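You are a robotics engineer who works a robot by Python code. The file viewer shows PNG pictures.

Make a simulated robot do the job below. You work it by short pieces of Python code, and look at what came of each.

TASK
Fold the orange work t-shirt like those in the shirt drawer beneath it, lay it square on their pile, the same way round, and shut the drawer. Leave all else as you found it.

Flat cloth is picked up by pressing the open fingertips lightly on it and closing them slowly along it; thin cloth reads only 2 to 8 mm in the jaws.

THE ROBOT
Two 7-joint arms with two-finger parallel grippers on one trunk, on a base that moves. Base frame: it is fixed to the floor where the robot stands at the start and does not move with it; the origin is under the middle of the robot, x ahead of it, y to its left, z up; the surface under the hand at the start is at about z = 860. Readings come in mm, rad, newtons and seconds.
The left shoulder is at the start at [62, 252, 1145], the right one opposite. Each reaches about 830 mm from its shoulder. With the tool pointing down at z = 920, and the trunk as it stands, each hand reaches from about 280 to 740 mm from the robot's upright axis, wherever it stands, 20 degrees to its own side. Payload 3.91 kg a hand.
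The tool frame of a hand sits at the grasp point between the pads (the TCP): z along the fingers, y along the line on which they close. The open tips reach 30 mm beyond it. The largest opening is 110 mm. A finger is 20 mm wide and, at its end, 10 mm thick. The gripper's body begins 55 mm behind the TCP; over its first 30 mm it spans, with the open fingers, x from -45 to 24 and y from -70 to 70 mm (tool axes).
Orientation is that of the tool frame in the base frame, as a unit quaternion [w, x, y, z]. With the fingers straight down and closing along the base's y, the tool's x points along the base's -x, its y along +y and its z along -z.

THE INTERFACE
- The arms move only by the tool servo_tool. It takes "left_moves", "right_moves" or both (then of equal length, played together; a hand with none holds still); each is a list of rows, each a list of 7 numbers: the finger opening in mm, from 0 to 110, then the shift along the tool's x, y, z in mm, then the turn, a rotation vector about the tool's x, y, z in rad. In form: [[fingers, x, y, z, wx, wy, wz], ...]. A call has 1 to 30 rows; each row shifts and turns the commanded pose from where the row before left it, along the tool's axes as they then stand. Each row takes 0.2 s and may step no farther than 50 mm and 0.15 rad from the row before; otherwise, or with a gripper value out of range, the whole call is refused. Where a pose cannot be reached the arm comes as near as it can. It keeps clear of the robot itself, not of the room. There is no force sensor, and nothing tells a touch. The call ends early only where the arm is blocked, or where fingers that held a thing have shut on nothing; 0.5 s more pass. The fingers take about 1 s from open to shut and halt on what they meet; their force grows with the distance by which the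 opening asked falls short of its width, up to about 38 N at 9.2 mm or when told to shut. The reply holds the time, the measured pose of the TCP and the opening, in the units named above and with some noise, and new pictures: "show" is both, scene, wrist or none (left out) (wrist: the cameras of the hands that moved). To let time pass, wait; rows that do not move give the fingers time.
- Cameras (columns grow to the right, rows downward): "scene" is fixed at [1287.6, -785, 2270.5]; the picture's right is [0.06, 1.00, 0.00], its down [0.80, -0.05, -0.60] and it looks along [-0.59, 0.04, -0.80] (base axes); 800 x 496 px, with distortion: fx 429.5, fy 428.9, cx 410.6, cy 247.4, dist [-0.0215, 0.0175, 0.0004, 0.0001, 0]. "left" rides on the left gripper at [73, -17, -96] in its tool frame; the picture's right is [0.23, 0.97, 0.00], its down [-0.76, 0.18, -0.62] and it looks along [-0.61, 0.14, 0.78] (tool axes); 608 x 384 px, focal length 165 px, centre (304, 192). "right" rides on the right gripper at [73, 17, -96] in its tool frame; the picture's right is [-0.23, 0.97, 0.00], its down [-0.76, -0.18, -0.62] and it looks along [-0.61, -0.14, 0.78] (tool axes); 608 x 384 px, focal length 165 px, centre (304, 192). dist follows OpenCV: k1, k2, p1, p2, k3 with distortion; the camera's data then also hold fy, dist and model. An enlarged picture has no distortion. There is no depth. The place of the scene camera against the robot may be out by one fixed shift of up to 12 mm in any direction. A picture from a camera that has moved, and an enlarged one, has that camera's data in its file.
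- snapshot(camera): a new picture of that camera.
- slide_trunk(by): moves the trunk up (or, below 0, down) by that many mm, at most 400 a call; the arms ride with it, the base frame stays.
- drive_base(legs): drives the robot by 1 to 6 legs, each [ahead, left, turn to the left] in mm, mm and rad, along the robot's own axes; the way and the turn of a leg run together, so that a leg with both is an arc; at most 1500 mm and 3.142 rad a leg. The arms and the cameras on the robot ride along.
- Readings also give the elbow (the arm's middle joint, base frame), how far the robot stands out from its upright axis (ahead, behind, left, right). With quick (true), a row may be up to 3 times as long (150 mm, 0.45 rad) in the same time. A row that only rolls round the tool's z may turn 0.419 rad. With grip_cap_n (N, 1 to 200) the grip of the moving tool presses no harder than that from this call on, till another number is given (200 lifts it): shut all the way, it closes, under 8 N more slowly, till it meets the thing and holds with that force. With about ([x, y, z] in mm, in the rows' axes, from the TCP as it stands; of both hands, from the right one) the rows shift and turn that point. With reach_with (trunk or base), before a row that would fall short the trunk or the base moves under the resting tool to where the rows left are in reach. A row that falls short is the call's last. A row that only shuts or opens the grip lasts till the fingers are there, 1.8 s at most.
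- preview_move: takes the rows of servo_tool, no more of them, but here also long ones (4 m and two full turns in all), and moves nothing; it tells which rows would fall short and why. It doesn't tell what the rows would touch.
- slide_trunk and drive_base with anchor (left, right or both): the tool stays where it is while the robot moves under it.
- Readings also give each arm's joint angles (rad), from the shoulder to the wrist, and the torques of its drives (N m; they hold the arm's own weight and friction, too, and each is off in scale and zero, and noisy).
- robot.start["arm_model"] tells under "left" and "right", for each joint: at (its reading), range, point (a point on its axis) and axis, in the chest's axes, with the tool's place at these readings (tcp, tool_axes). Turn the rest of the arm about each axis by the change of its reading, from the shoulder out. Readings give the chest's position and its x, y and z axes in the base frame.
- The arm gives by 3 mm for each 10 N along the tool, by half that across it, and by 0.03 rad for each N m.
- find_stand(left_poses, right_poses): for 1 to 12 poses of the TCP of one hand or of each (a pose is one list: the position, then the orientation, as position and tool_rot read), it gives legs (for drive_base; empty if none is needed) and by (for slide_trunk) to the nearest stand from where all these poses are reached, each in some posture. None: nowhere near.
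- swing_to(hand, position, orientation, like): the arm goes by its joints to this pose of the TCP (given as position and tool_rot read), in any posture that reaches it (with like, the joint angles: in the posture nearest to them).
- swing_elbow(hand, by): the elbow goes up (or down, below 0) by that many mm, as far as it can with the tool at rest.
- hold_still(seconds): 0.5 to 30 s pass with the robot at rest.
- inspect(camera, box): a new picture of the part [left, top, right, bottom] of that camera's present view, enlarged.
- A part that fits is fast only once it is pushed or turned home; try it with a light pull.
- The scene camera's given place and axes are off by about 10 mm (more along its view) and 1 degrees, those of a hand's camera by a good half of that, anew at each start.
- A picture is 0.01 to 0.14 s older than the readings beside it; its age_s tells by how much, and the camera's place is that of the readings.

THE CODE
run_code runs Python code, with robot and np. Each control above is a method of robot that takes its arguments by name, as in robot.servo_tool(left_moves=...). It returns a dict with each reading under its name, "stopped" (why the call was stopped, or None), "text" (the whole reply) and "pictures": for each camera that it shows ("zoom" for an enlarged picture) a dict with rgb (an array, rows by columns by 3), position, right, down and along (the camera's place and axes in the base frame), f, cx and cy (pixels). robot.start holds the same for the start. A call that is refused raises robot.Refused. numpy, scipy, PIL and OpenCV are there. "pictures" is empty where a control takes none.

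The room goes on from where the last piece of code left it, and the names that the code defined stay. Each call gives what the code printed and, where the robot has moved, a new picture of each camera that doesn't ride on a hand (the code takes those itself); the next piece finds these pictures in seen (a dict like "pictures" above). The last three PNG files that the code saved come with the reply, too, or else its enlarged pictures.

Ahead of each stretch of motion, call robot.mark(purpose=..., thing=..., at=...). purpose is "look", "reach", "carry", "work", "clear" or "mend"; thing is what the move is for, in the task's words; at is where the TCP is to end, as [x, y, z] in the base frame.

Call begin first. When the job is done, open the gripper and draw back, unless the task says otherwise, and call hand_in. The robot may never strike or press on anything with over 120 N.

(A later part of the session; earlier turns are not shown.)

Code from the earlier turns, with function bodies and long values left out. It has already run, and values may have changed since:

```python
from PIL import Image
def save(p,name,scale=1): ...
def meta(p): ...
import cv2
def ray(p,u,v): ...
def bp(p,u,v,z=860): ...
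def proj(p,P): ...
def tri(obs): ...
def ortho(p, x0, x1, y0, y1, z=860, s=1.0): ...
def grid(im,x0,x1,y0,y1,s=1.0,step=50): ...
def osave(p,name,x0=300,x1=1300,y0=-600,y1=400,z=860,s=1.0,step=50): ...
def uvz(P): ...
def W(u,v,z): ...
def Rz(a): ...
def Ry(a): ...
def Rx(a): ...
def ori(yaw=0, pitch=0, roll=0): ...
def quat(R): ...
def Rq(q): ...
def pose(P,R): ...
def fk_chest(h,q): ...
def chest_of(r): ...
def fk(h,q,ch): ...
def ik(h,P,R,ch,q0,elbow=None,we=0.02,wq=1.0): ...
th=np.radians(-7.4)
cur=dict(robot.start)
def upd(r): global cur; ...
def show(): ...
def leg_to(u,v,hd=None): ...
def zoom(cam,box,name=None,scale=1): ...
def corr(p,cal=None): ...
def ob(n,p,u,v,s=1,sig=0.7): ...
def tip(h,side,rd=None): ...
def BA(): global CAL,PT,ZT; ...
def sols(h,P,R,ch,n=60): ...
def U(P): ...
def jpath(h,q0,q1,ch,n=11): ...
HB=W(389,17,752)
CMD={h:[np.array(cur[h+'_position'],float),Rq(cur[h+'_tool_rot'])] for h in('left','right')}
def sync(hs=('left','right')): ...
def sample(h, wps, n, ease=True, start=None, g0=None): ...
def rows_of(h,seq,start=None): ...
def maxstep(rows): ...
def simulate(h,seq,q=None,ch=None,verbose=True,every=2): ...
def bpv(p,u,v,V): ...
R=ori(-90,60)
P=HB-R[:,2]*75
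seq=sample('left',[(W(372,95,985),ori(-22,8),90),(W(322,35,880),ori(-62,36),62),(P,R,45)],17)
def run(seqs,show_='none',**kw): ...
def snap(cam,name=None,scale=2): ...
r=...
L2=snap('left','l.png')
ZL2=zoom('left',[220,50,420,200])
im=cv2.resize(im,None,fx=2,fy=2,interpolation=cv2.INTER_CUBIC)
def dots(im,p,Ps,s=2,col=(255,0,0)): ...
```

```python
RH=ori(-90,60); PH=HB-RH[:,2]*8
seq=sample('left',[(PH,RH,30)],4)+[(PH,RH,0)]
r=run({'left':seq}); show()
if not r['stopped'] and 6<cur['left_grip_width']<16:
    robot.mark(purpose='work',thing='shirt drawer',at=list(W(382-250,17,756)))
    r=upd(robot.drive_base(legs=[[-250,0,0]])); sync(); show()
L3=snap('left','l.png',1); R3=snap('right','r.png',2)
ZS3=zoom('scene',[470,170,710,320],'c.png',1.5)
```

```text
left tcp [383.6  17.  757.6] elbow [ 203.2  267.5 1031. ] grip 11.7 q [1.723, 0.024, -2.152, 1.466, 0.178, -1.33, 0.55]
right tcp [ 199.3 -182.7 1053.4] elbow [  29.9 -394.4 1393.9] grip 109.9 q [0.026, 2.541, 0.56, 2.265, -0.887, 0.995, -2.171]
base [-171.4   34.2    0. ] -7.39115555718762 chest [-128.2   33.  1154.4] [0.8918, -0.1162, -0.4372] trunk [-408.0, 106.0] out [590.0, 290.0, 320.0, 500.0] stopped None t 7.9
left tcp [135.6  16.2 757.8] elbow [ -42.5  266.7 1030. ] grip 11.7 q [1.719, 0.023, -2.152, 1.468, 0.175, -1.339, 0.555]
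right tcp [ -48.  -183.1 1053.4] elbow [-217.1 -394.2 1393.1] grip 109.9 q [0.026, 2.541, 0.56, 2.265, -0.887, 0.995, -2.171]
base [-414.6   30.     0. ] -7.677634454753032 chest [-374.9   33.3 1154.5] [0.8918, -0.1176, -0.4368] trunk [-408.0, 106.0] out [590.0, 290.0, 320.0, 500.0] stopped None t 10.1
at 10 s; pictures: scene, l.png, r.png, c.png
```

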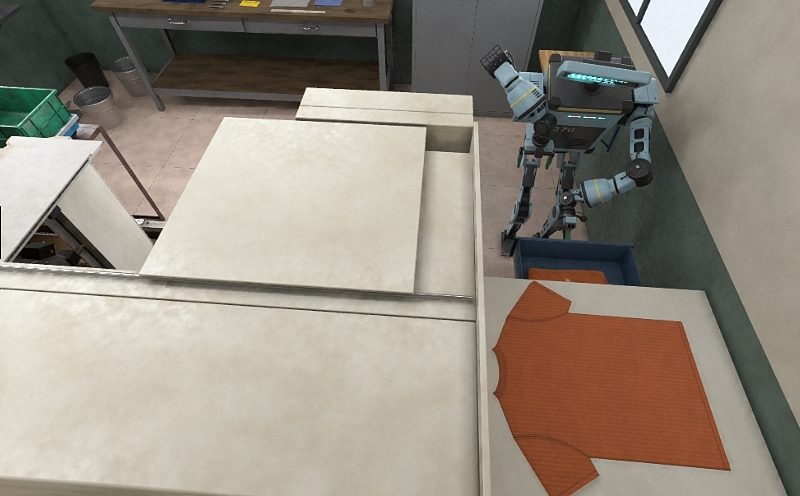

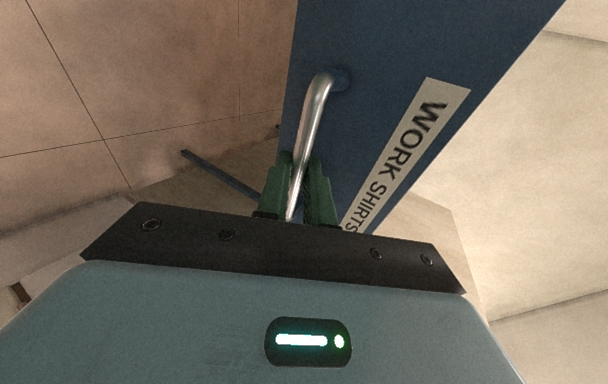

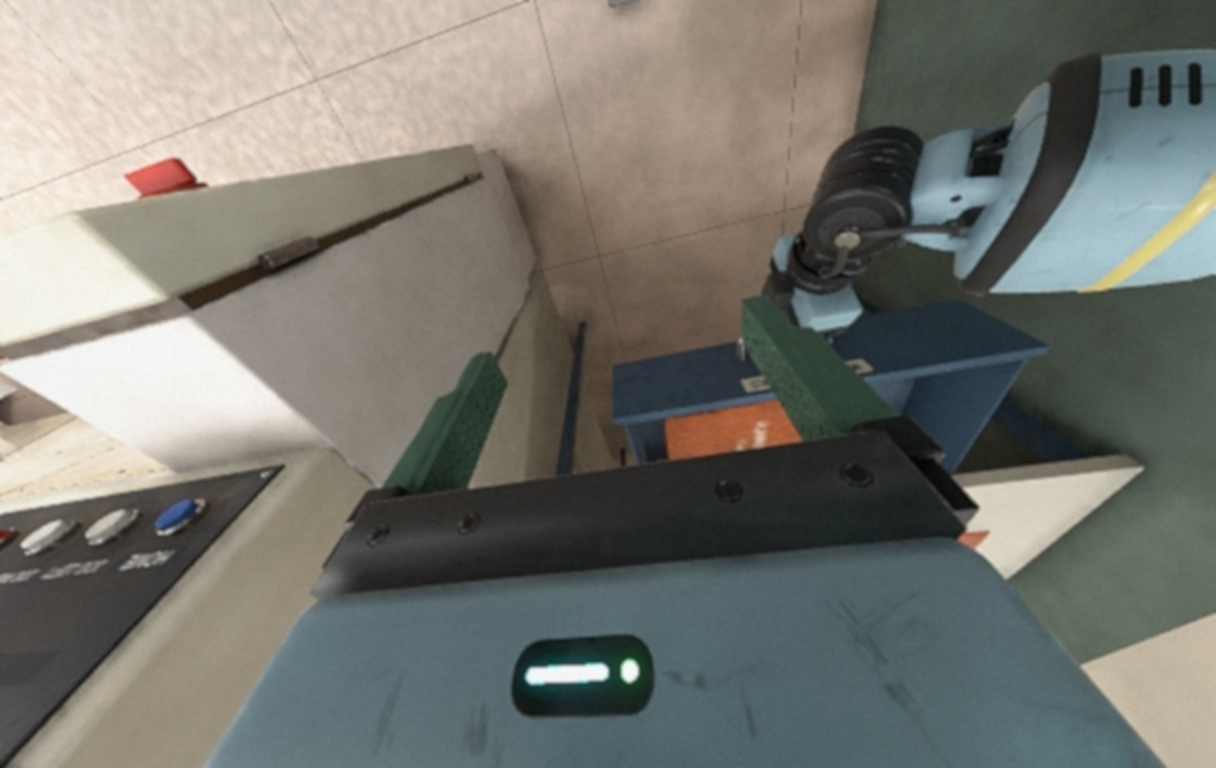

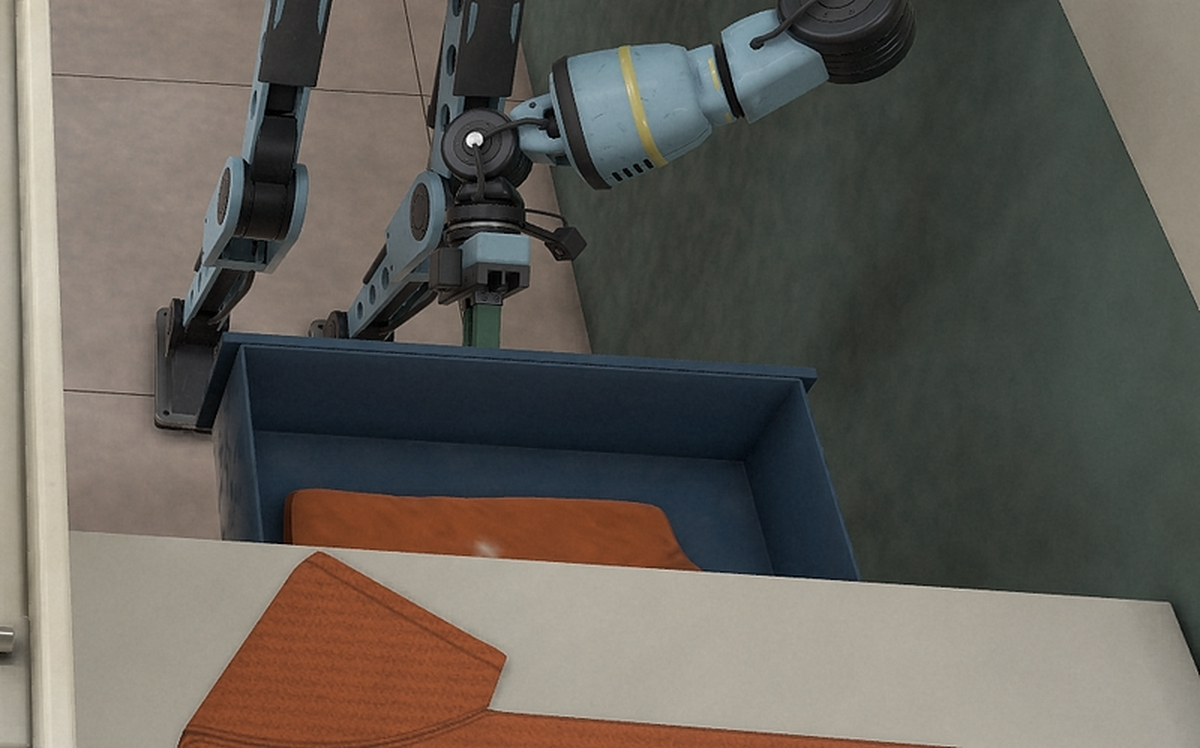

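```python
ZR3=zoom('right',[300,160,500,286],'a.png',2)
c=corr(ZS3)
print('front top', [uvz(bp(c,u/1.5,v/1.5,z)) for z in(825,835) for u,v in[(223,334),(816,370)]])
print('inner top', [uvz(bp(c,u/1.5,v/1.5,z)) for z in(815,825) for u,v in[(244,346),(800,380)]])
print('floor', [uvz(bp(c,u/1.5,v/1.5,z)) for z in(710,720) for u,v in[(253,431),(745,461)]])
for z in (730,750,770): print('pile',z,[uvz(bp(c,u/1.5,v/1.5,z)) for u,v in[(292,490),(660,505),(700,568)]])
seq=sample('left',[(CMD['left'][0]+W(-130,0,0),CMD['left'][1],0)],8,g0=0)
o=simulate('left',seq)
print(robot.preview_move(left_moves=rows_of('left',seq))['text'])
```

```text
front top [array([ 173.8, -234.8,  825. ]), array([173.2, 275. , 825. ]), array([ 182.1, -237.4,  835. ]), array([181.5, 268.9, 835. ])]
inner top [array([ 177.7, -214.8,  815. ]), array([177.3, 264.5, 815. ]), array([ 185.9, -217.5,  825. ]), array([185.5, 258.5, 825. ])]
floor [array([ 190.9, -186.1,  710. ]), array([189.5, 255.6, 710. ]), array([ 198.4, -188.8,  720. ]), array([197.1, 250.1, 720. ])]
pile 730 [array([ 268.4, -162.4,  730. ]), array([259.1, 159.2, 730. ]), array([323. , 180.6, 730. ])]
pile 750 [array([ 282.8, -168.2,  750. ]), array([273.5, 149.2, 750. ]), array([336.7, 170.3, 750. ])]
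pile 770 [array([ 297.1, -174. ,  770. ]), array([288. , 139.2, 770. ]), array([350.3, 160. , 770. ])]
1 [108.5  16.2 757.8] elb [ -44.4  269.  1027.6] [ 1.71  0.03 -2.16  1.55  0.16 -1.42  0.58] 0.0 0.0
3 [ 70.6  16.2 757.8] elb [ -46.8  269.  1021.4] [ 1.69  0.03 -2.18  1.66  0.14 -1.53  0.61] 0.0 0.0
5 [ 32.8  16.2 757.8] elb [ -50.5  265.9 1012.8] [ 1.67  0.02 -2.19  1.75  0.12 -1.64  0.64] 0.0 0.0
7 [  5.6  16.2 757.8] elb [ -54.2  261.8 1005.2] [ 1.64  0.   -2.21  1.8   0.11 -1.72  0.66] 0.0 0.0
every row is in reach
at 10 s; pictures: scene, a.png
```

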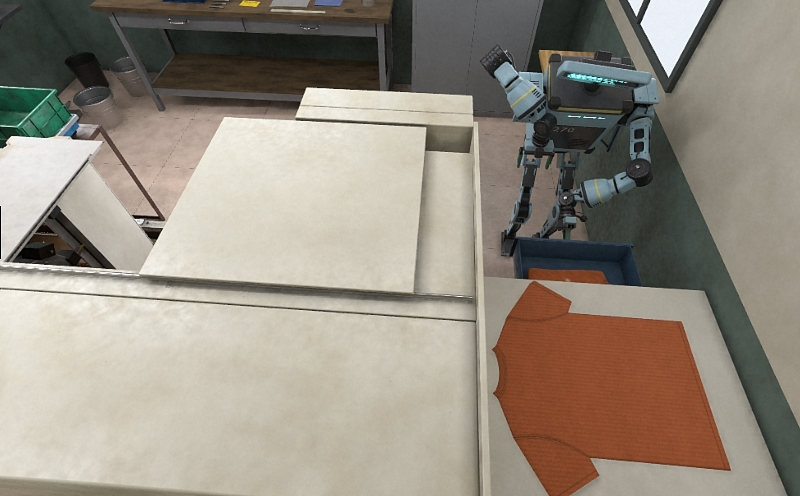

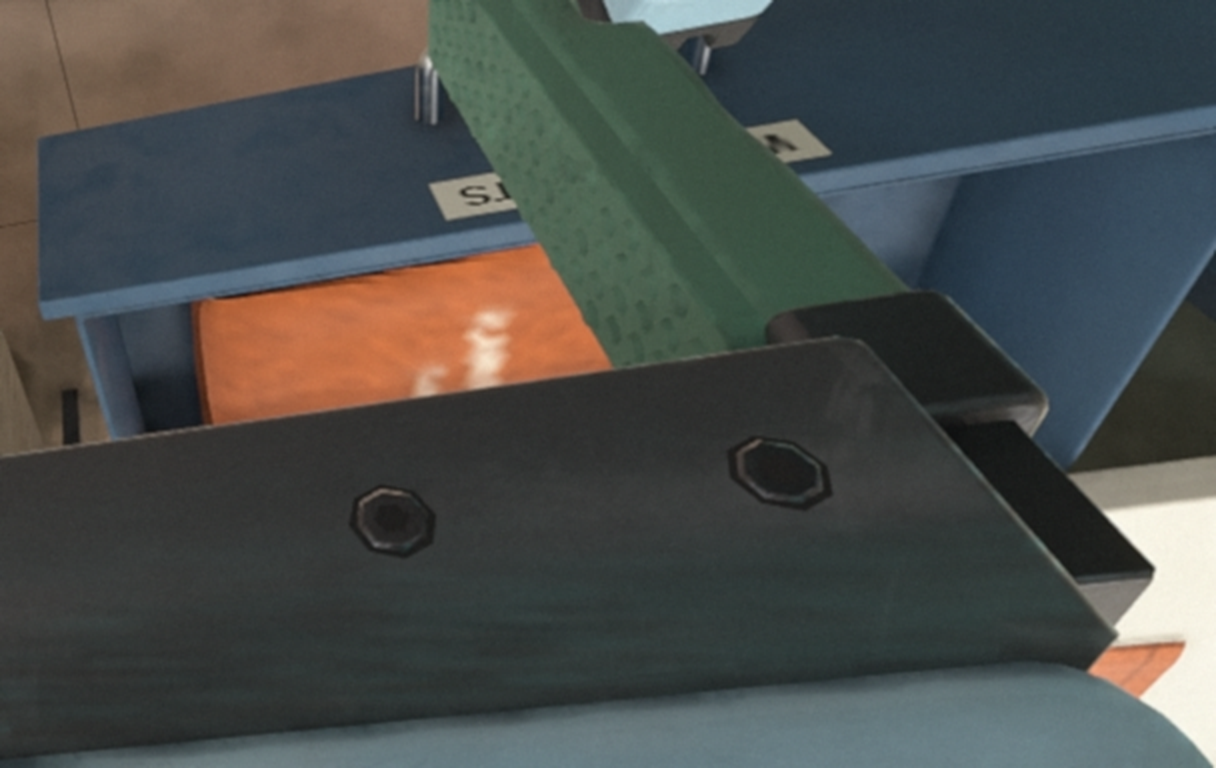

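```python
robot.mark(purpose='work',thing='shirt drawer',at=list(CMD['left'][0]+W(-150,0,0)))
seq=sample('left',[(CMD['left'][0]+W(-150,0,0),CMD['left'][1],0)],12,g0=0)
r=run({'left':seq}); show(); print(cur['left_joint torques'])
L4=snap('left','l.png',1); R4=snap('right','r.png',2)
ZS4=zoom('scene',[490,195,660,301],'c.png',1.5)
```

```text
left tcp [ -6.3  15.1 758. ] elbow [-57.2 260.8 997.9] grip 11.7 q [1.616, 0.002, -2.204, 1.826, 0.086, -1.768, 0.658]
right tcp [ -45.9 -183.8 1052.6] elbow [-217.  -394.2 1393.8] grip 109.9 q [0.026, 2.541, 0.56, 2.265, -0.887, 0.993, -2.171]
base [-414.8   30.     0. ] -7.677634454753032 chest [-372.9   32.5 1154.5] [0.891, -0.1173, -0.4386] trunk [-408.0, 106.0] out [440.0, 290.0, 320.0, 500.0] stopped None t 12.8
[6.01, -4.2, 3.9, 7.48, 1.19, -0.19, -0.14]
at 13 s; pictures: scene, l.png, r.png, c.png
```

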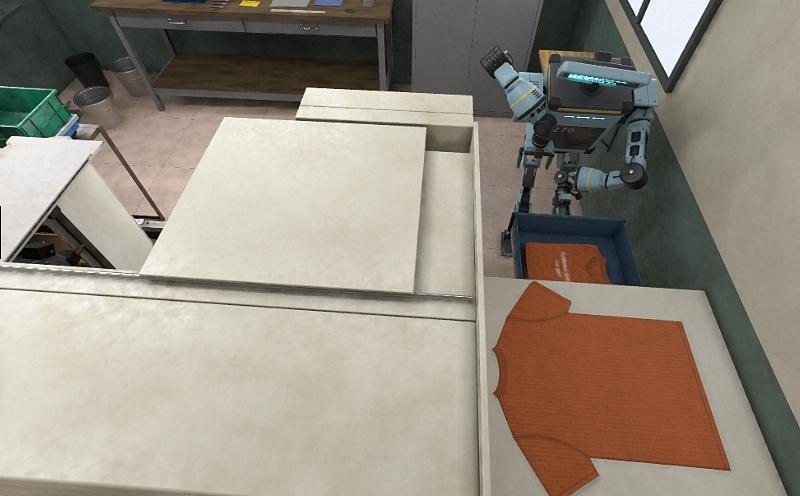

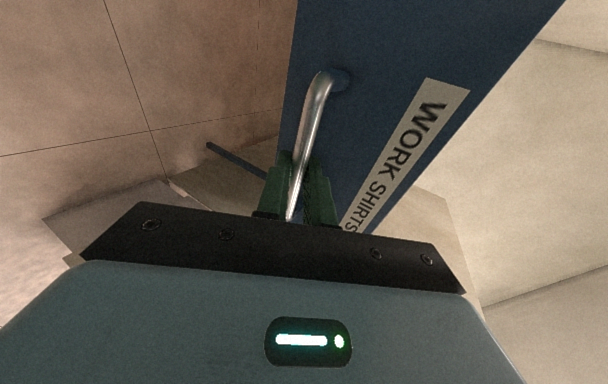

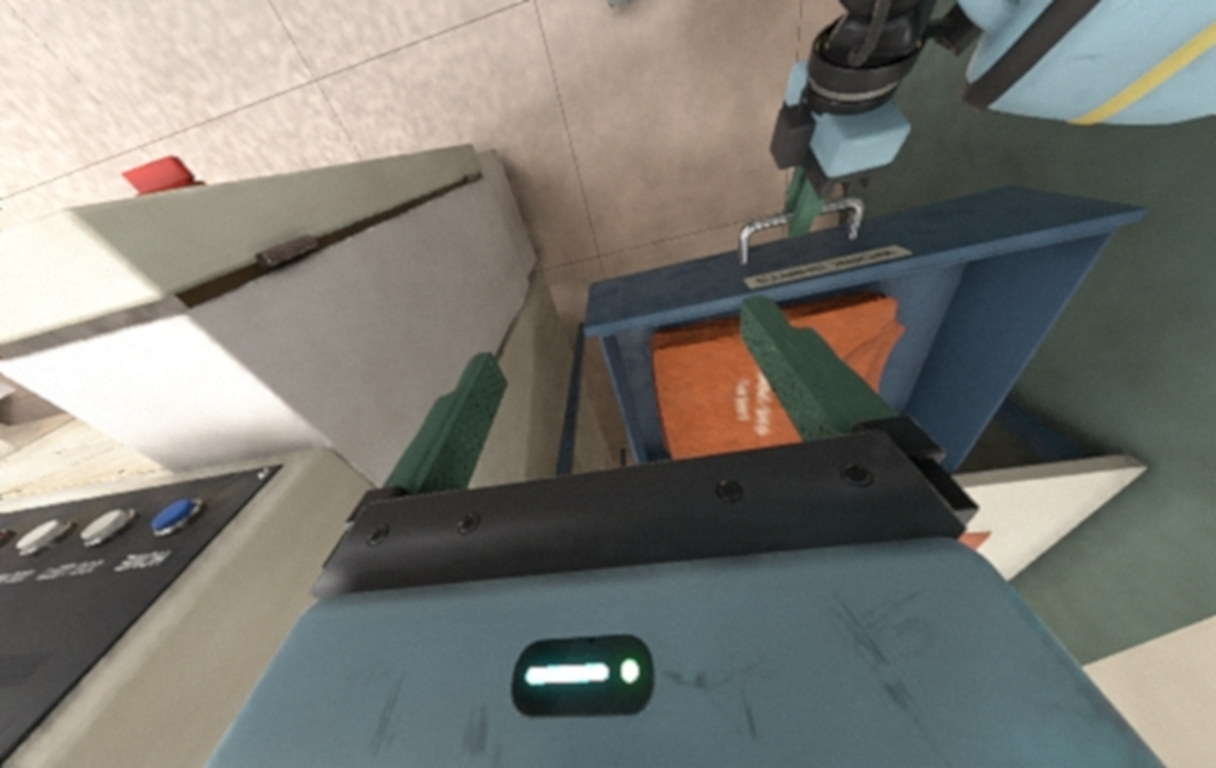

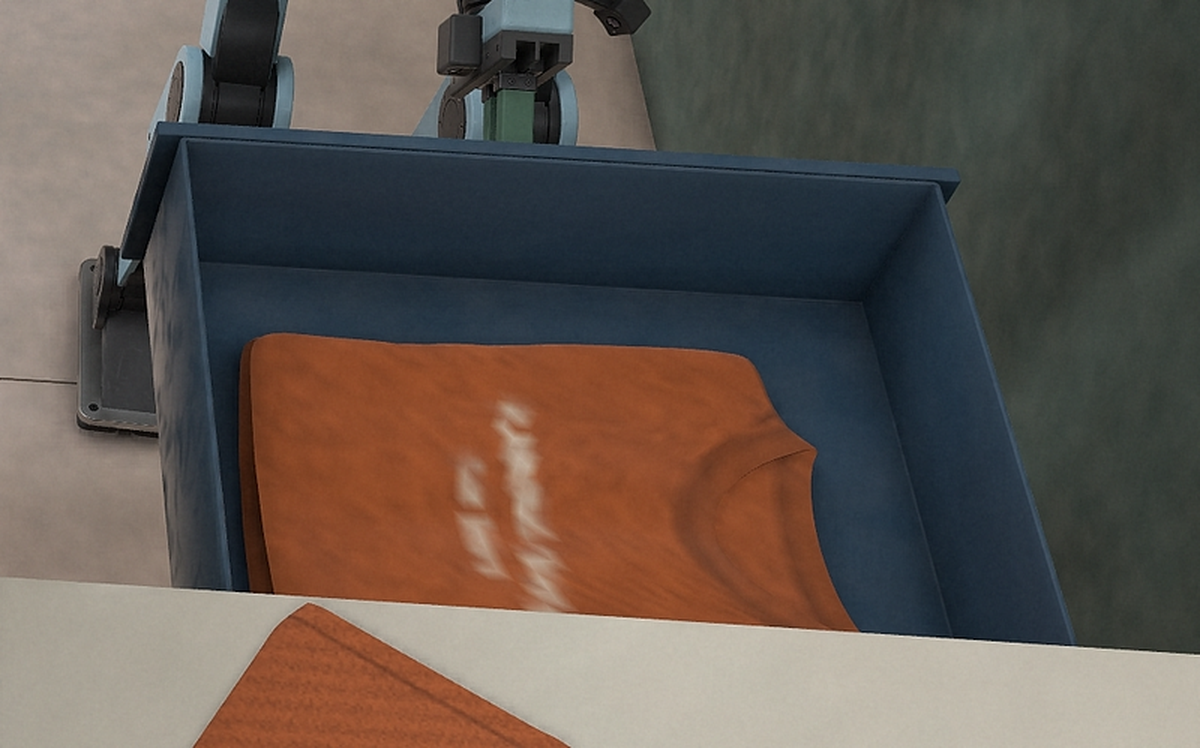

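```python
ZR4=zoom('right',[310,125,480,232],'a.png',2)
ZR4b=zoom('right',[380,135,470,192],'b.png',2)
ZS4b=zoom('scene',[515,230,625,299],'c.png',1.5)
```

```text
at 13 s; pictures: a.png, b.png, c.png
```

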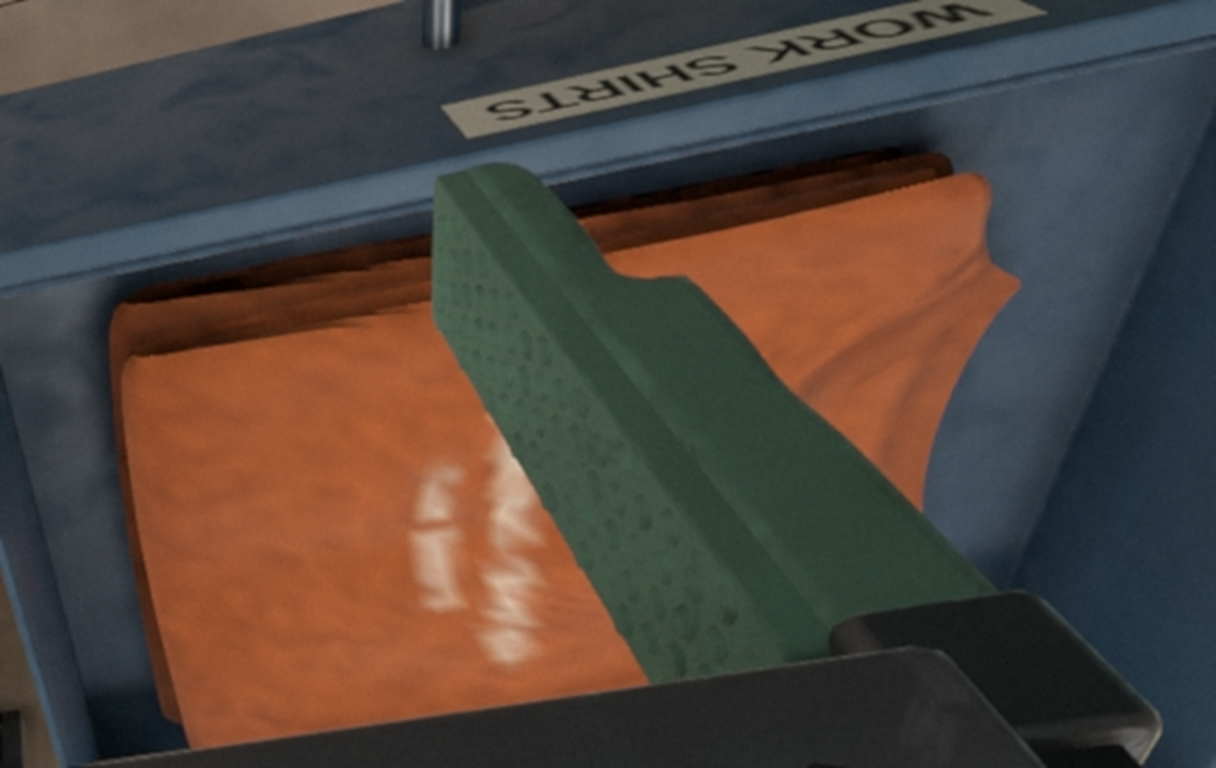

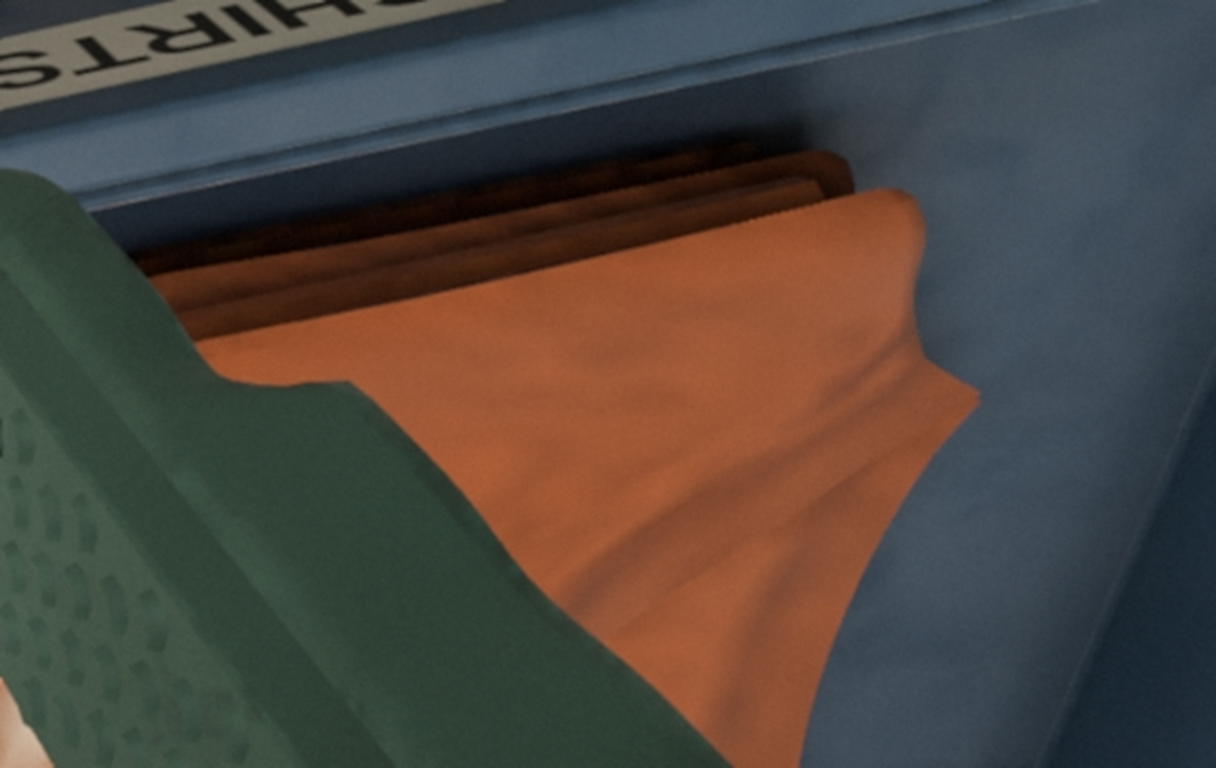

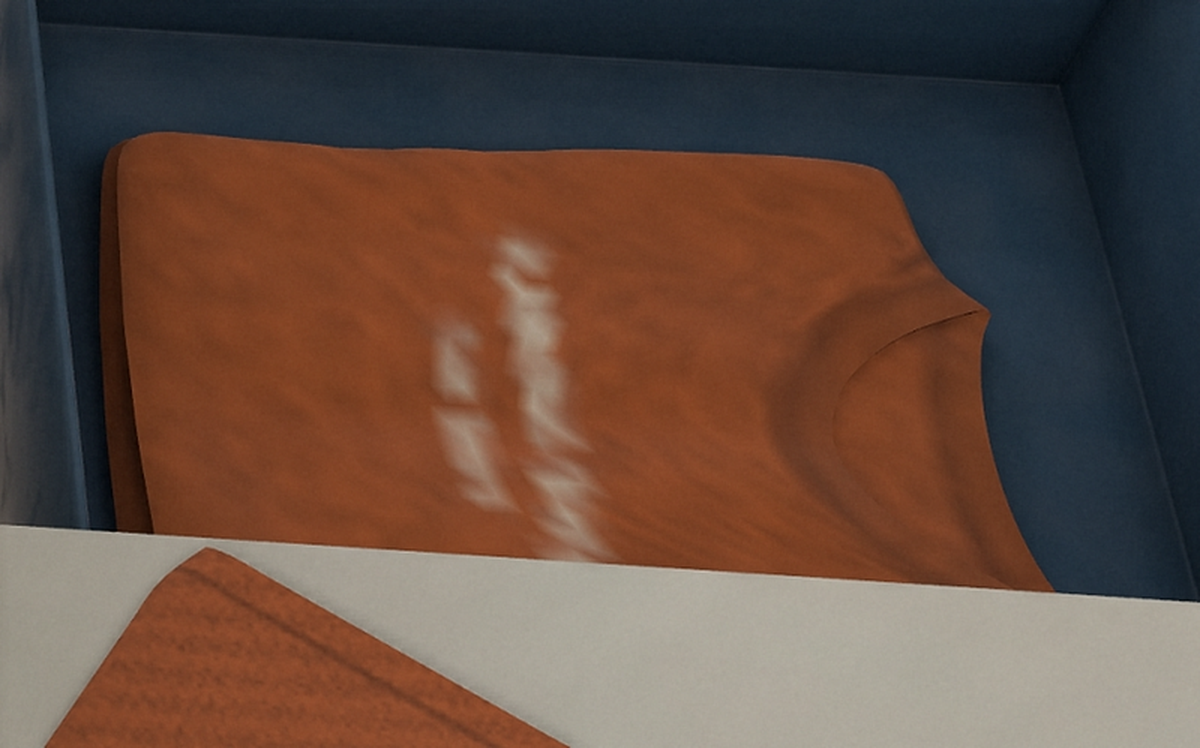

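```python
def T2(*o):
    X,e=tri([(corr(p),u/s,v/s) for p,u,v,s in o]); return uvz(X),np.round(e,1)
print('neck tip',T2((ZS4b,990,314,1.5),(ZR4b,980,397,2)))
print('print a',T2((ZS4b,455,325,1.5),(ZR4,445,470,2)))
print('print b',T2((ZS4b,495,508,1.5),(ZR4,442,608,2)))
print('print gap',T2((ZS4b,458,405,1.5),(ZR4,432,527,2)))
print('shoulder',T2((ZS4b,885,172,1.5),(ZR4b,905,195,2)))
print('corner',T2((ZS4b,130,140,1.5),(ZR4,128,360,2)))
print('front top R',T2((ZS4,158,122,1.5),(R4,585,328,2)),'L',T2((ZS4,960,170,1.5),(R4,1147,210,2)))
def orthoU(p,u0,u1,v0,v1,z,s=1.0,step=50,gridon=True):
    us=u1-(np.arange(int((u1-u0)*s))+.5)/s; vs=v1-(np.arange(int((v1-v0)*s))+.5)/s
    Ug,Vg=np.meshgrid(us,vs,indexing='ij'); c,sn=np.cos(th),np.sin(th)
    P=np.stack([(Ug*c-Vg*sn).ravel(),(Ug*sn+Vg*c).ravel(),np.full(Ug.size,z)],1)
    pc=corr(p); uv=(proj(pc,P)-0.5).reshape(Ug.shape+(2,)).astype(np.float32)
    behind=((P-pc['position'])@pc['along']).reshape(Ug.shape)<10; uv[behind]=-100
    im=cv2.remap(np.asarray(p['rgb']).astype(np.uint8),uv[...,0],uv[...,1],cv2.INTER_CUBIC)
    return grid(im,u0,u1,v0,v1,s,step) if gridon else im
def osv(p,name,box=(380,1250,-470,500),z=863,s=1.0,step=50,gain=1.0):
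    im=orthoU(p,*box,z,s,step); Image.fromarray(np.clip(im*gain,0,255).astype(np.uint8)).save(name)
osv(ZS4,'a.png',(20,480,-260,290),755,2,gain=1.3); osv(ZR4,'b.png',(20,480,-260,290),755,2)
```

```text
neck tip (array([193.7, 186. , 734.6]), array([0.2, 0.2]))
print a (array([226.8, -39. , 748. ]), array([0.7, 0.7]))
print b (array([314.9, -36.4, 746.2]), array([1.1, 1.1]))
print gap (array([263.6, -42. , 743.4]), array([0.1, 0.1]))
shoulder (array([133. , 149.3, 747.2]), array([1., 1.]))
corner (array([ 140.6, -163.4,  747.5]), array([0.4, 0.4]))
front top R (array([  37.4, -236.5,  834.4]), array([0.6, 0.6])) L (array([ 38. , 270.1, 833.9]), array([0.9, 0.9]))
at 13 s; pictures: a.png, b.png
```

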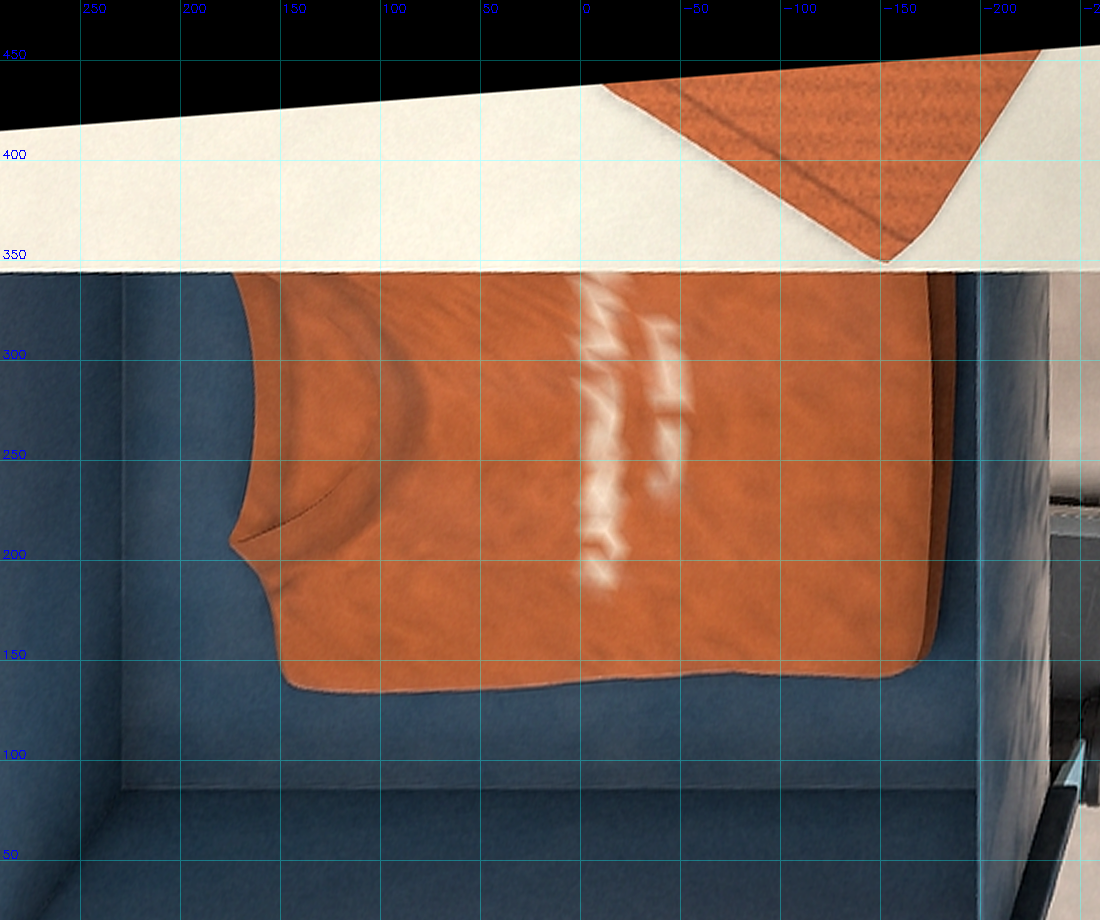

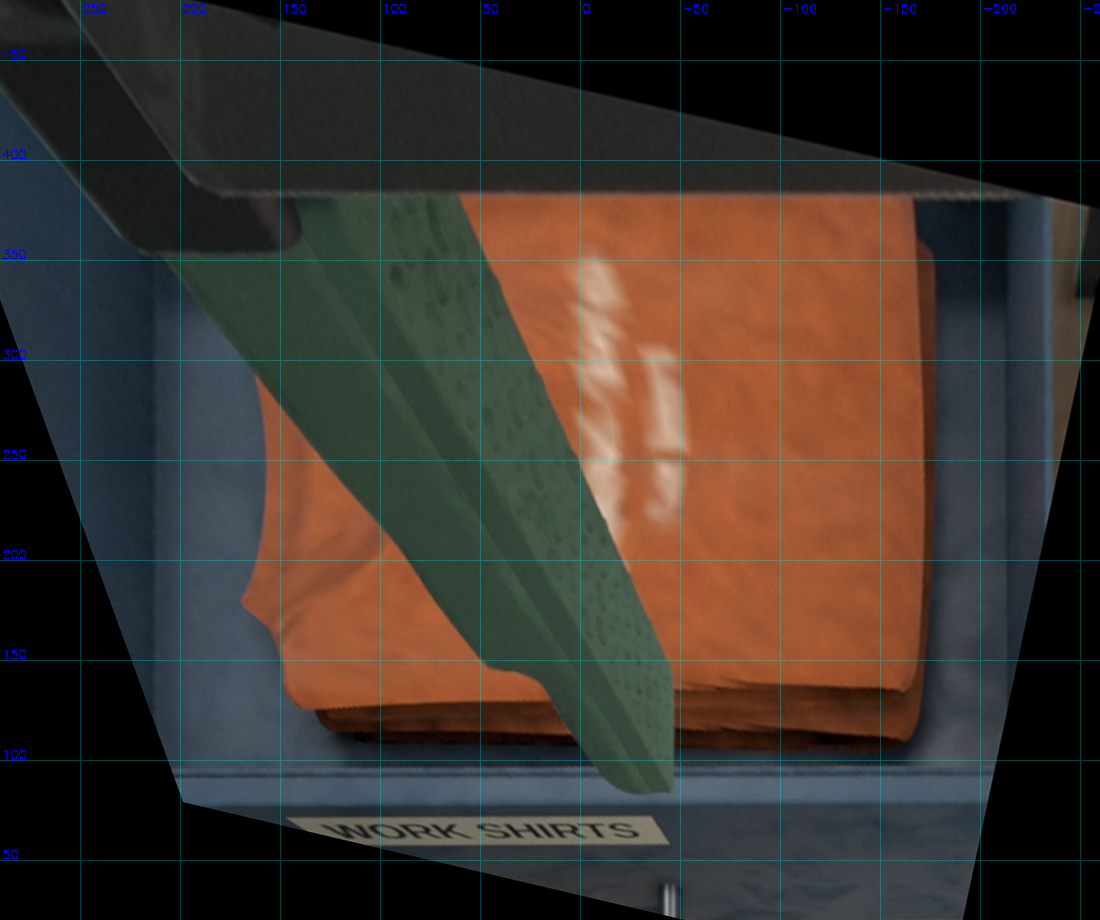

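```python
PILE=dict(uc=271,u0=134,v0=-168,v1=186,z=747)
ch=chest_of(cur); q0=np.array(cur['right_joint angles'])
def bpu(p,u,v,Uv):
    o,d=ray(corr(p),u,v); n=W(1,0,0); return uvz(o+d*(Uv-o@n)/(d@n))
print('machine front foot',[uvz(bp(corr(R4),u/2,v/2,0)) for u,v in[(497,150),(472,146)]])
print('front face',[bpu(R4,u/2,v/2,-110) for u,v in[(75,208),(0,235),(0,358),(180,297),(160,175)]])
print('side',[bpv(R4,u/2,v/2,-492) for u,v in[(0,362),(172,472),(330,450),(285,466),(190,315)]])
b=uvz([cur['robot x, y, heading'][0],cur['robot x, y, heading'][1],0])
for ahead,zz,pit in((470,1000,22),(430,980,25)):
    P=W(b[0]+ahead,-165,zz); R=ori(0,pit)
    for eb in([b[0]+150,-260,830],[b[0]+150,-340,860],[b[0]+150,-420,900]):
        q,e,a,p=ik('right',P,R,ch,np.array([1.0,.3,-.5,1.9,.3,-1.7,.4]),elbow=W(*eb),we=0.05,wq=0.1)
        print(q.round(2),round(e,1),round(a,3),uvz(p[3]))
    q,e,a,p=ik('right',P,R,ch,np.array([1.0,.3,-.5,1.9,.3,-1.7,.4]),elbow=W(b[0]+150,-340,860),we=0.05,wq=0.1)
    E,Wr,T=jpath('right',q0,q,ch); print(np.hstack([E,Wr,T]).round())
```

```text
machine front foot [array([-141.5, -497.6,    0. ]), array([-166.5, -562.8,    0. ])]
front face [array([-110. ,  -18.4, 1257.2]), array([-110. ,   14.3, 1258.5]), array([-110. , -434.6, 1040.1]), array([-110. , -385.8, 1004.1]), array([-110. ,  -54.8, 1253.4])]
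side [array([-104.9, -492. , 1016.8]), array([ -16.8, -492. , 1019.8]), array([  54.4, -492. ,  942. ]), array([  33.7, -492. ,  976.8]), array([ -89.9, -492. ,  935.3])]
[ 1.47  0.68 -0.81  2.2   1.01 -1.98  1.12] 0.8 0.003 [-114.3 -413.5 1019.5]
[ 1.47  0.68 -0.81  2.2   1.02 -1.98  1.12] 0.7 0.002 [-114.2 -413.6 1019.8]
[ 1.47  0.69 -0.81  2.2   1.02 -1.98  1.12] 0.6 0.002 [-114.2 -413.8 1020.1]
[[-215. -395. 1393.  -45. -185. 1243.  -46. -183. 1053.]
 [-261. -447. 1372.  -50. -251. 1262.  -14. -169. 1094.]
 [-300. -490. 1334.  -60. -309. 1264.   27. -181. 1155.]
 [-327. -523. 1283.  -71. -353. 1252.   65. -227. 1213.]
 [-338. -544. 1225.  -75. -381. 1229.   94. -295. 1241.]
 [-331. -552. 1164.  -71. -389. 1201.  115. -359. 1226.]
 [-306. -548. 1108.  -58. -377. 1175.  131. -388. 1172.]
 [-268. -531. 1062.  -40. -345. 1158.  140. -368. 1104.]
 [-219. -502. 1030.  -23. -297. 1152.  133. -307. 1044.]
 [-166. -462. 1016.  -13. -235. 1159.  103. -230. 1009.]
 [-114. -414. 1020.  -16. -166. 1175.   55. -165.  999.]]
[ 1.37  0.73 -0.81  2.38  0.94 -1.98  1.2 ] 0.8 0.003 [-136.  -426.1 1001.3]
[ 1.37  0.73 -0.81  2.38  0.94 -1.98  1.2 ] 0.7 0.002 [-135.9 -426.3 1001.6]
[ 1.37  0.73 -0.81  2.38  0.94 -1.98  1.2 ] 0.6 0.002 [-135.8 -426.4 1002. ]
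[[-215. -395. 1393.  -45. -185. 1243.  -46. -183. 1053.]
 [-259. -445. 1372.  -52. -248. 1255.  -21. -168. 1086.]
 [-296. -488. 1336.  -65. -301. 1254.   15. -173. 1138.]
 [-323. -521. 1287.  -77. -340. 1239.   51. -208. 1189.]
 [-335. -542. 1230.  -84. -363. 1215.   79. -266. 1216.]
 [-332. -552. 1170.  -85. -367. 1187.   99. -321. 1203.]
 [-312. -549. 1113.  -79. -353. 1162.  111. -348. 1155.]
 [-279. -535. 1065.  -69. -323. 1144.  114. -334. 1091.]
 [-235. -508. 1028.  -60. -279. 1137.   99. -283. 1033.]
 [-186. -472. 1007.  -57. -225. 1140.   65. -219.  994.]
 [-136. -426. 1002.  -65. -166. 1152.   15. -165.  979.]]
at 13 s; pictures: none, as the robot has not moved
```

```python
for ahead,zz,pit in((470,930,45),(480,950,55),(450,930,55)):
    P=W(b[0]+ahead,-175,zz); R=ori(0,pit)
    q,e,a,p=ik('right',P,R,ch,np.array([0.8,.15,-.2,2,.1,-1.7,.1]),elbow=W(b[0]+130,-270,830),we=0.05,wq=0.1)
    print(q.round(2),round(e,1),round(a,3),uvz(p[3]))
    E,Wr,T=jpath('right',q0,q,ch); print(np.hstack([E,Wr,T]).round())
```

```text
[ 0.66  0.16 -0.25  2.39 -0.01 -1.8   0.29] 0.1 0.0 [-258.2 -264.3  829. ]
[[-215. -395. 1393.  -45. -185. 1243.  -46. -183. 1053.]
 [-248. -458. 1353.  -49. -249. 1244.  -19. -167. 1075.]
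 [-280. -507. 1298.  -58. -303. 1230.   14. -170. 1116.]
 [-307. -539. 1229.  -70. -343. 1202.   46. -199. 1158.]
 [-325. -552. 1153.  -80. -366. 1165.   72. -252. 1184.]
 [-334. -545. 1074.  -86. -369. 1125.   88. -313. 1179.]
 [-333. -519.  998.  -87. -354. 1088.   96. -359. 1140.]
 [-322. -474.  932.  -85. -323. 1060.   98. -372. 1075.]
 [-304. -414.  879.  -81. -280. 1045.   95. -341. 1006.]
 [-281. -343.  844.  -78. -229. 1046.   82. -270.  952.]
 [-258. -264.  829.  -79. -175. 1064.   55. -175.  930.]]
[ 0.63  0.17 -0.26  2.42 -0.07 -1.62  0.3 ] 0.0 0.0 [-270.7 -267.5  825.9]
[[-215. -395. 1393.  -45. -185. 1243.  -46. -183. 1053.]
 [-247. -458. 1353.  -49. -249. 1242.  -22. -170. 1072.]
 [-279. -507. 1298.  -59. -302. 1226.    7. -170. 1106.]
 [-305. -539. 1230.  -71. -341. 1197.   37. -194. 1144.]
 [-325. -552. 1154.  -82. -362. 1160.   62. -238. 1169.]
 [-335. -546. 1075.  -89. -365. 1120.   79. -290. 1169.]
 [-336. -520. 1000.  -92. -350. 1084.   89. -332. 1138.]
 [-328. -476.  933.  -92. -319. 1056.   94. -347. 1085.]
 [-312. -417.  879.  -90. -277. 1041.   94. -323. 1024.]
 [-292. -346.  843.  -88. -227. 1042.   86. -262.  974.]
 [-271. -268.  826.  -90. -175. 1059.   65. -175.  950.]]
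[ 0.51  0.21 -0.29  2.48 -0.1  -1.57  0.34] 2.9 0.002 [-309.5 -279.4  820. ]
[[-215. -395. 1393.  -45. -185. 1243.  -46. -183. 1053.]
 [-244. -457. 1353.  -49. -247. 1237.  -26. -170. 1065.]
 [-274. -506. 1298.  -60. -299. 1217.    0. -169. 1092.]
 [-301. -538. 1231.  -72. -336. 1185.   28. -187. 1123.]
 [-323. -552. 1157.  -85. -355. 1146.   52. -224. 1143.]
 [-338. -547. 1080.  -96. -357. 1105.   69. -270. 1141.]
 [-345. -523. 1005. -104. -341. 1068.   78. -308. 1112.]
 [-345. -481.  938. -108. -311. 1040.   80. -324. 1062.]
 [-337. -424.  882. -111. -270. 1024.   75. -305. 1004.]
 [-325. -356.  842. -113. -223. 1023.   61. -253.  955.]
 [-309. -279.  820. -118. -174. 1038.   38. -174.  929.]]
at 13 s; pictures: none, as the robot has not moved
```

```python
P=W(b[0]+480,-190,965); R=ori(0,55)
q,e,a,p=ik('right',P,R,ch,np.array([0.8,.15,-.2,2,.1,-1.7,.1]),elbow=W(b[0]+130,-280,830),we=0.05,wq=0.1)
E,Wr,T=jpath('right',q0,q,ch); d=(T[-1]-T[0])/np.linalg.norm(T[-1]-T[0]); print(q.round(2),np.linalg.norm(np.cross(T-T[0],d),axis=1).round(), T[:,1].min(), Wr[:,1].min())
robot.mark(purpose='reach',thing='t-shirt sleeve',at=list(P))
try:
    r=upd(robot.swing_to(hand='right',position=[float(x) for x in P],orientation=quat(R),like=[float(x) for x in q])); print(r['text']); sync(['right']); show()
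    R5=snap('right','r.png')
except robot.Refused as ex: print('refused',ex)
```

```text
[ 0.66  0.19 -0.21  2.44 -0.01 -1.67  0.28] [  0.  35.  81. 131. 177. 211. 224. 211. 166.  92.   0.] -355.50209492907777 -363.71835672405746
time: 22.1
left_position: [-4.4, 15.8, 758.0]
left_tool_rot: [0.382, 0.646, 0.57, 0.335]
left_grip_width: 11.7
left_joint angles: [1.628, -0.009, -2.22, 1.824, 0.096, -1.766, 0.677]
left_joint torques: [6.67, -5.14, 4.2, 7.91, 1.28, -0.36, -0.12]
left_elbow: [-22.9, 263.0, 1001.1]
right_position: [40.6, -197.1, 964.7]
right_tool_rot: [0.46, 0.057, 0.886, -0.029]
right_grip_width: 109.9
right_joint angles: [1.108, 0.878, -0.841, 2.44, 0.271, -1.552, 1.108]
right_joint torques: [16.84, 4.01, 7.29, 2.12, -1.14, 0.23, -0.16]
right_elbow: [-258.9, -430.9, 976.1]
trunk travel left (down, up): [-408.0, 106.0]
robot x, y, heading: [-407.7, 83.3, -0.134]
stands out: [520.0, 290.0, 320.0, 570.0]
chest position: [-366.0, 80.4, 1154.5]
chest axes: [[0.8911, -0.1173, -0.4384], [0.1307, 0.9914, 0.0004], [0.4345, -0.0577, 0.8988]]
left tcp [ -6.4  15.1 758. ] elbow [ -56.6  257.9 1001.1] grip 11.7 q [1.628, -0.009, -2.22, 1.824, 0.096, -1.766, 0.677]
right tcp [  65.6 -190.2  964.7] elbow [-201.2 -460.7  976.1] grip 109.9 q [1.108, 0.878, -0.841, 2.44, 0.271, -1.552, 1.108]
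base [-415.    30.1    0. ] -7.677634454753032 chest [-373.3   32.6 1154.5] [0.8911, -0.1173, -0.4384] trunk [-408.0, 106.0] out [520.0, 290.0, 320.0, 570.0] stopped None t 22.1
at 22 s; pictures: scene, r.png
```

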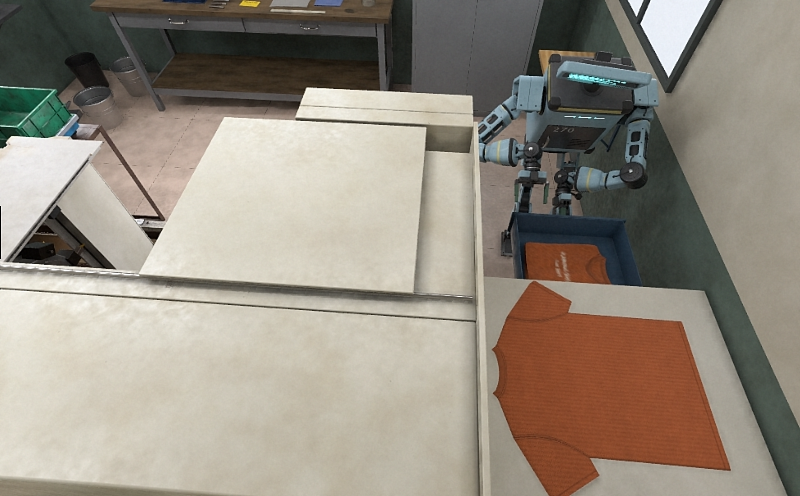

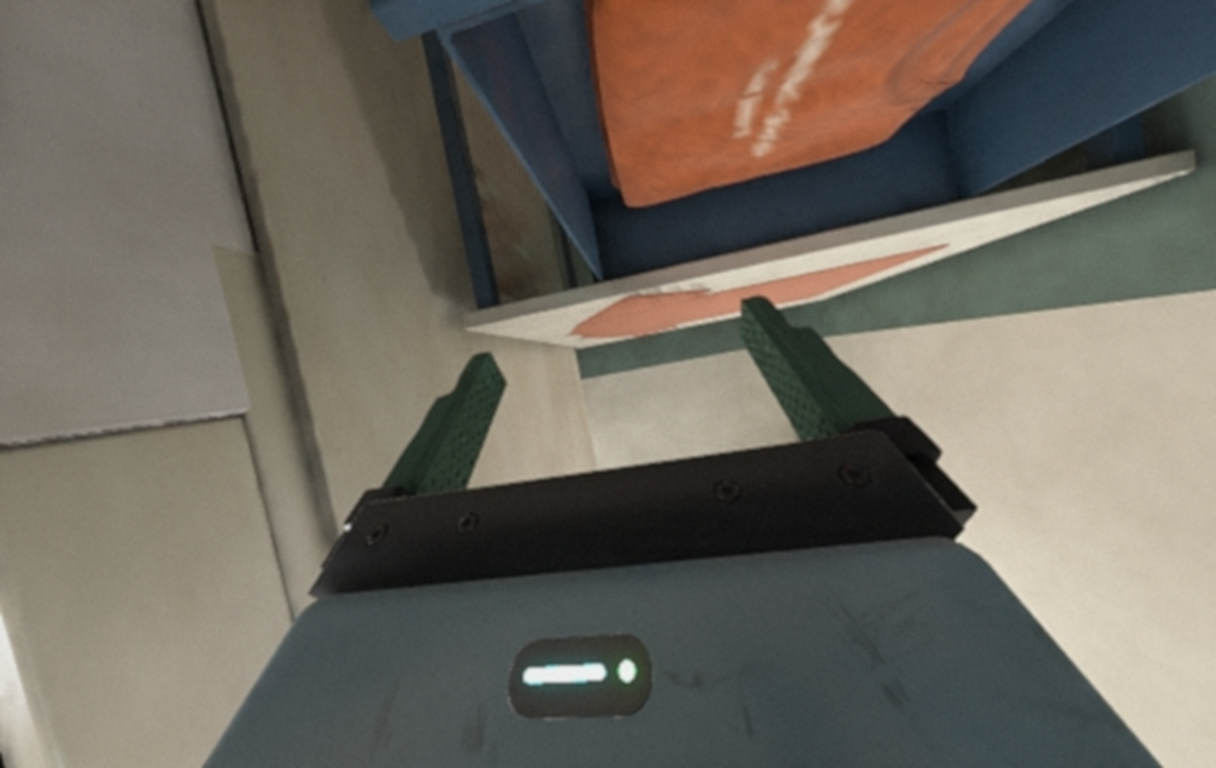

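```python
ZR5=zoom('right',[270,0,520,158])
osv(R5,'a.png',(200,560,-260,290),747,2)
r=upd(robot.swing_elbow(hand='right',by=-145)); sync(['right']); show()
```

```text
left tcp [ -6.4  15.1 758. ] elbow [ -56.6  257.9 1001.1] grip 11.7 q [1.628, -0.009, -2.22, 1.824, 0.098, -1.765, 0.677]
right tcp [  65.  -190.6  964.8] elbow [-258.4 -285.8  834. ] grip 109.9 q [0.668, 0.22, -0.225, 2.442, 0.012, -1.677, 0.314]
base [-415.    30.1    0. ] -7.677634454753032 chest [-373.3   32.6 1154.8] [0.8913, -0.1173, -0.438] trunk [-408.0, 106.0] out [520.0, 290.0, 320.0, 380.0] stopped None t 23.9
at 24 s; pictures: scene, a.png
```

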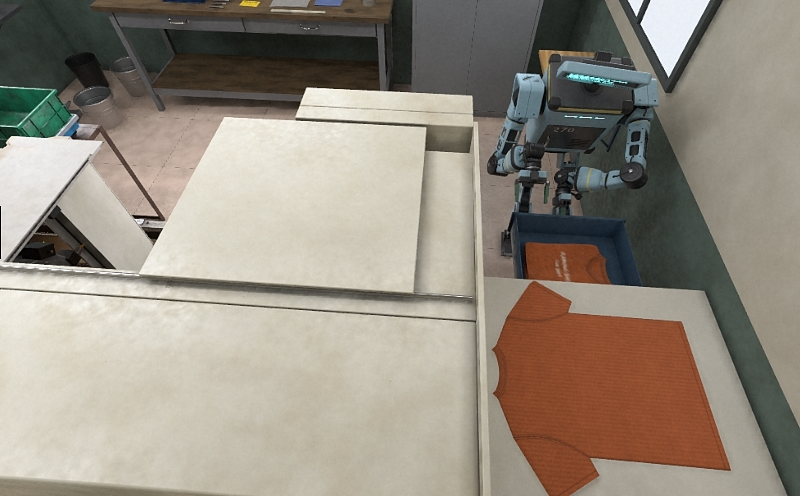

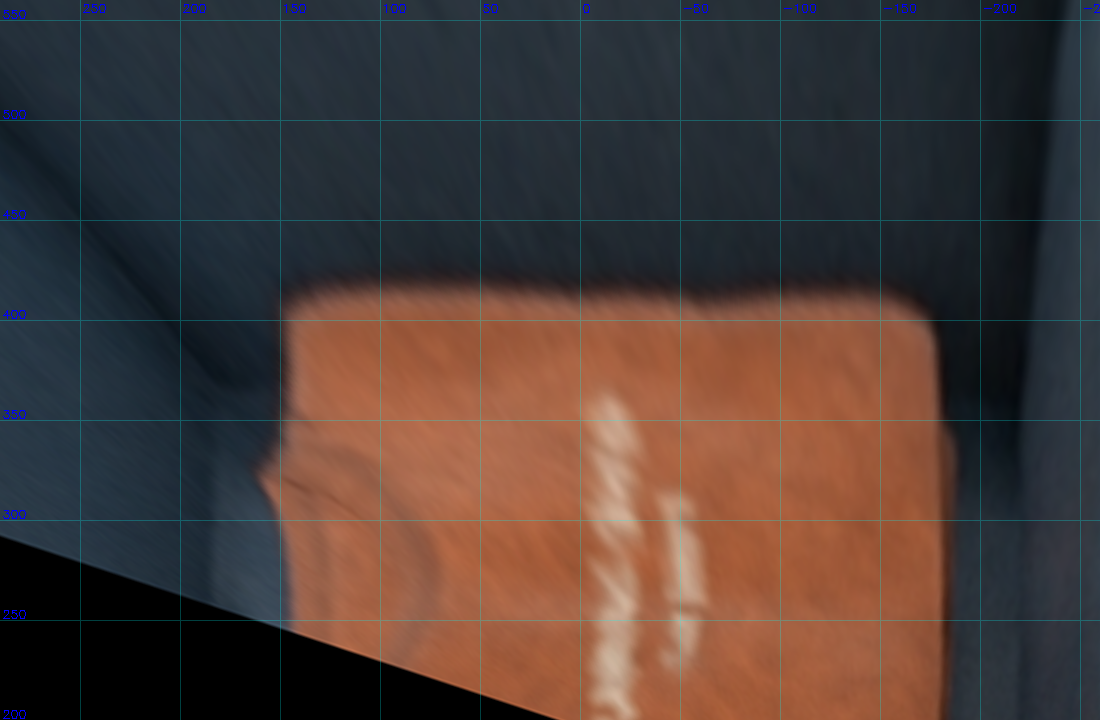

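```python
robot.mark(purpose='work',thing='shirt drawer',at=list(W(382,16,757)))
b=uvz([cur['robot x, y, heading'][0],cur['robot x, y, heading'][1],0])
lg=leg_to(b[0]+394,b[1]+1,cur['robot x, y, heading'][2]); print(lg)
r=upd(robot.drive_base(legs=[lg])); sync(); show(); print(cur['left_joint torques'])
L6=snap('left','l.png',1); R6=snap('right','r.png',2)
```

```text
[394.0235163033291, 2.9130779064236805, 0.0]
left tcp [375.1  16.2 758.3] elbow [332.3 260.1 998.9] grip 11.7 q [1.621, -0.017, -2.217, 1.836, 0.103, -1.772, 0.675]
right tcp [ 457.3 -184.5  965.7] elbow [ 136.3 -281.9  833.9] grip 109.9 q [0.672, 0.222, -0.229, 2.442, 0.01, -1.677, 0.318]
base [-31.6  34.9   0. ] -7.047380880109126 chest [  16.6   34.8 1154.7] [0.8928, -0.111, -0.4366] trunk [-409.0, 106.0] out [520.0, 290.0, 320.0, 380.0] stopped None t 38.1
[12.95, 3.32, 4.07, 1.43, 0.9, -3.01, -0.06]
at 38 s; pictures: scene, l.png, r.png
```

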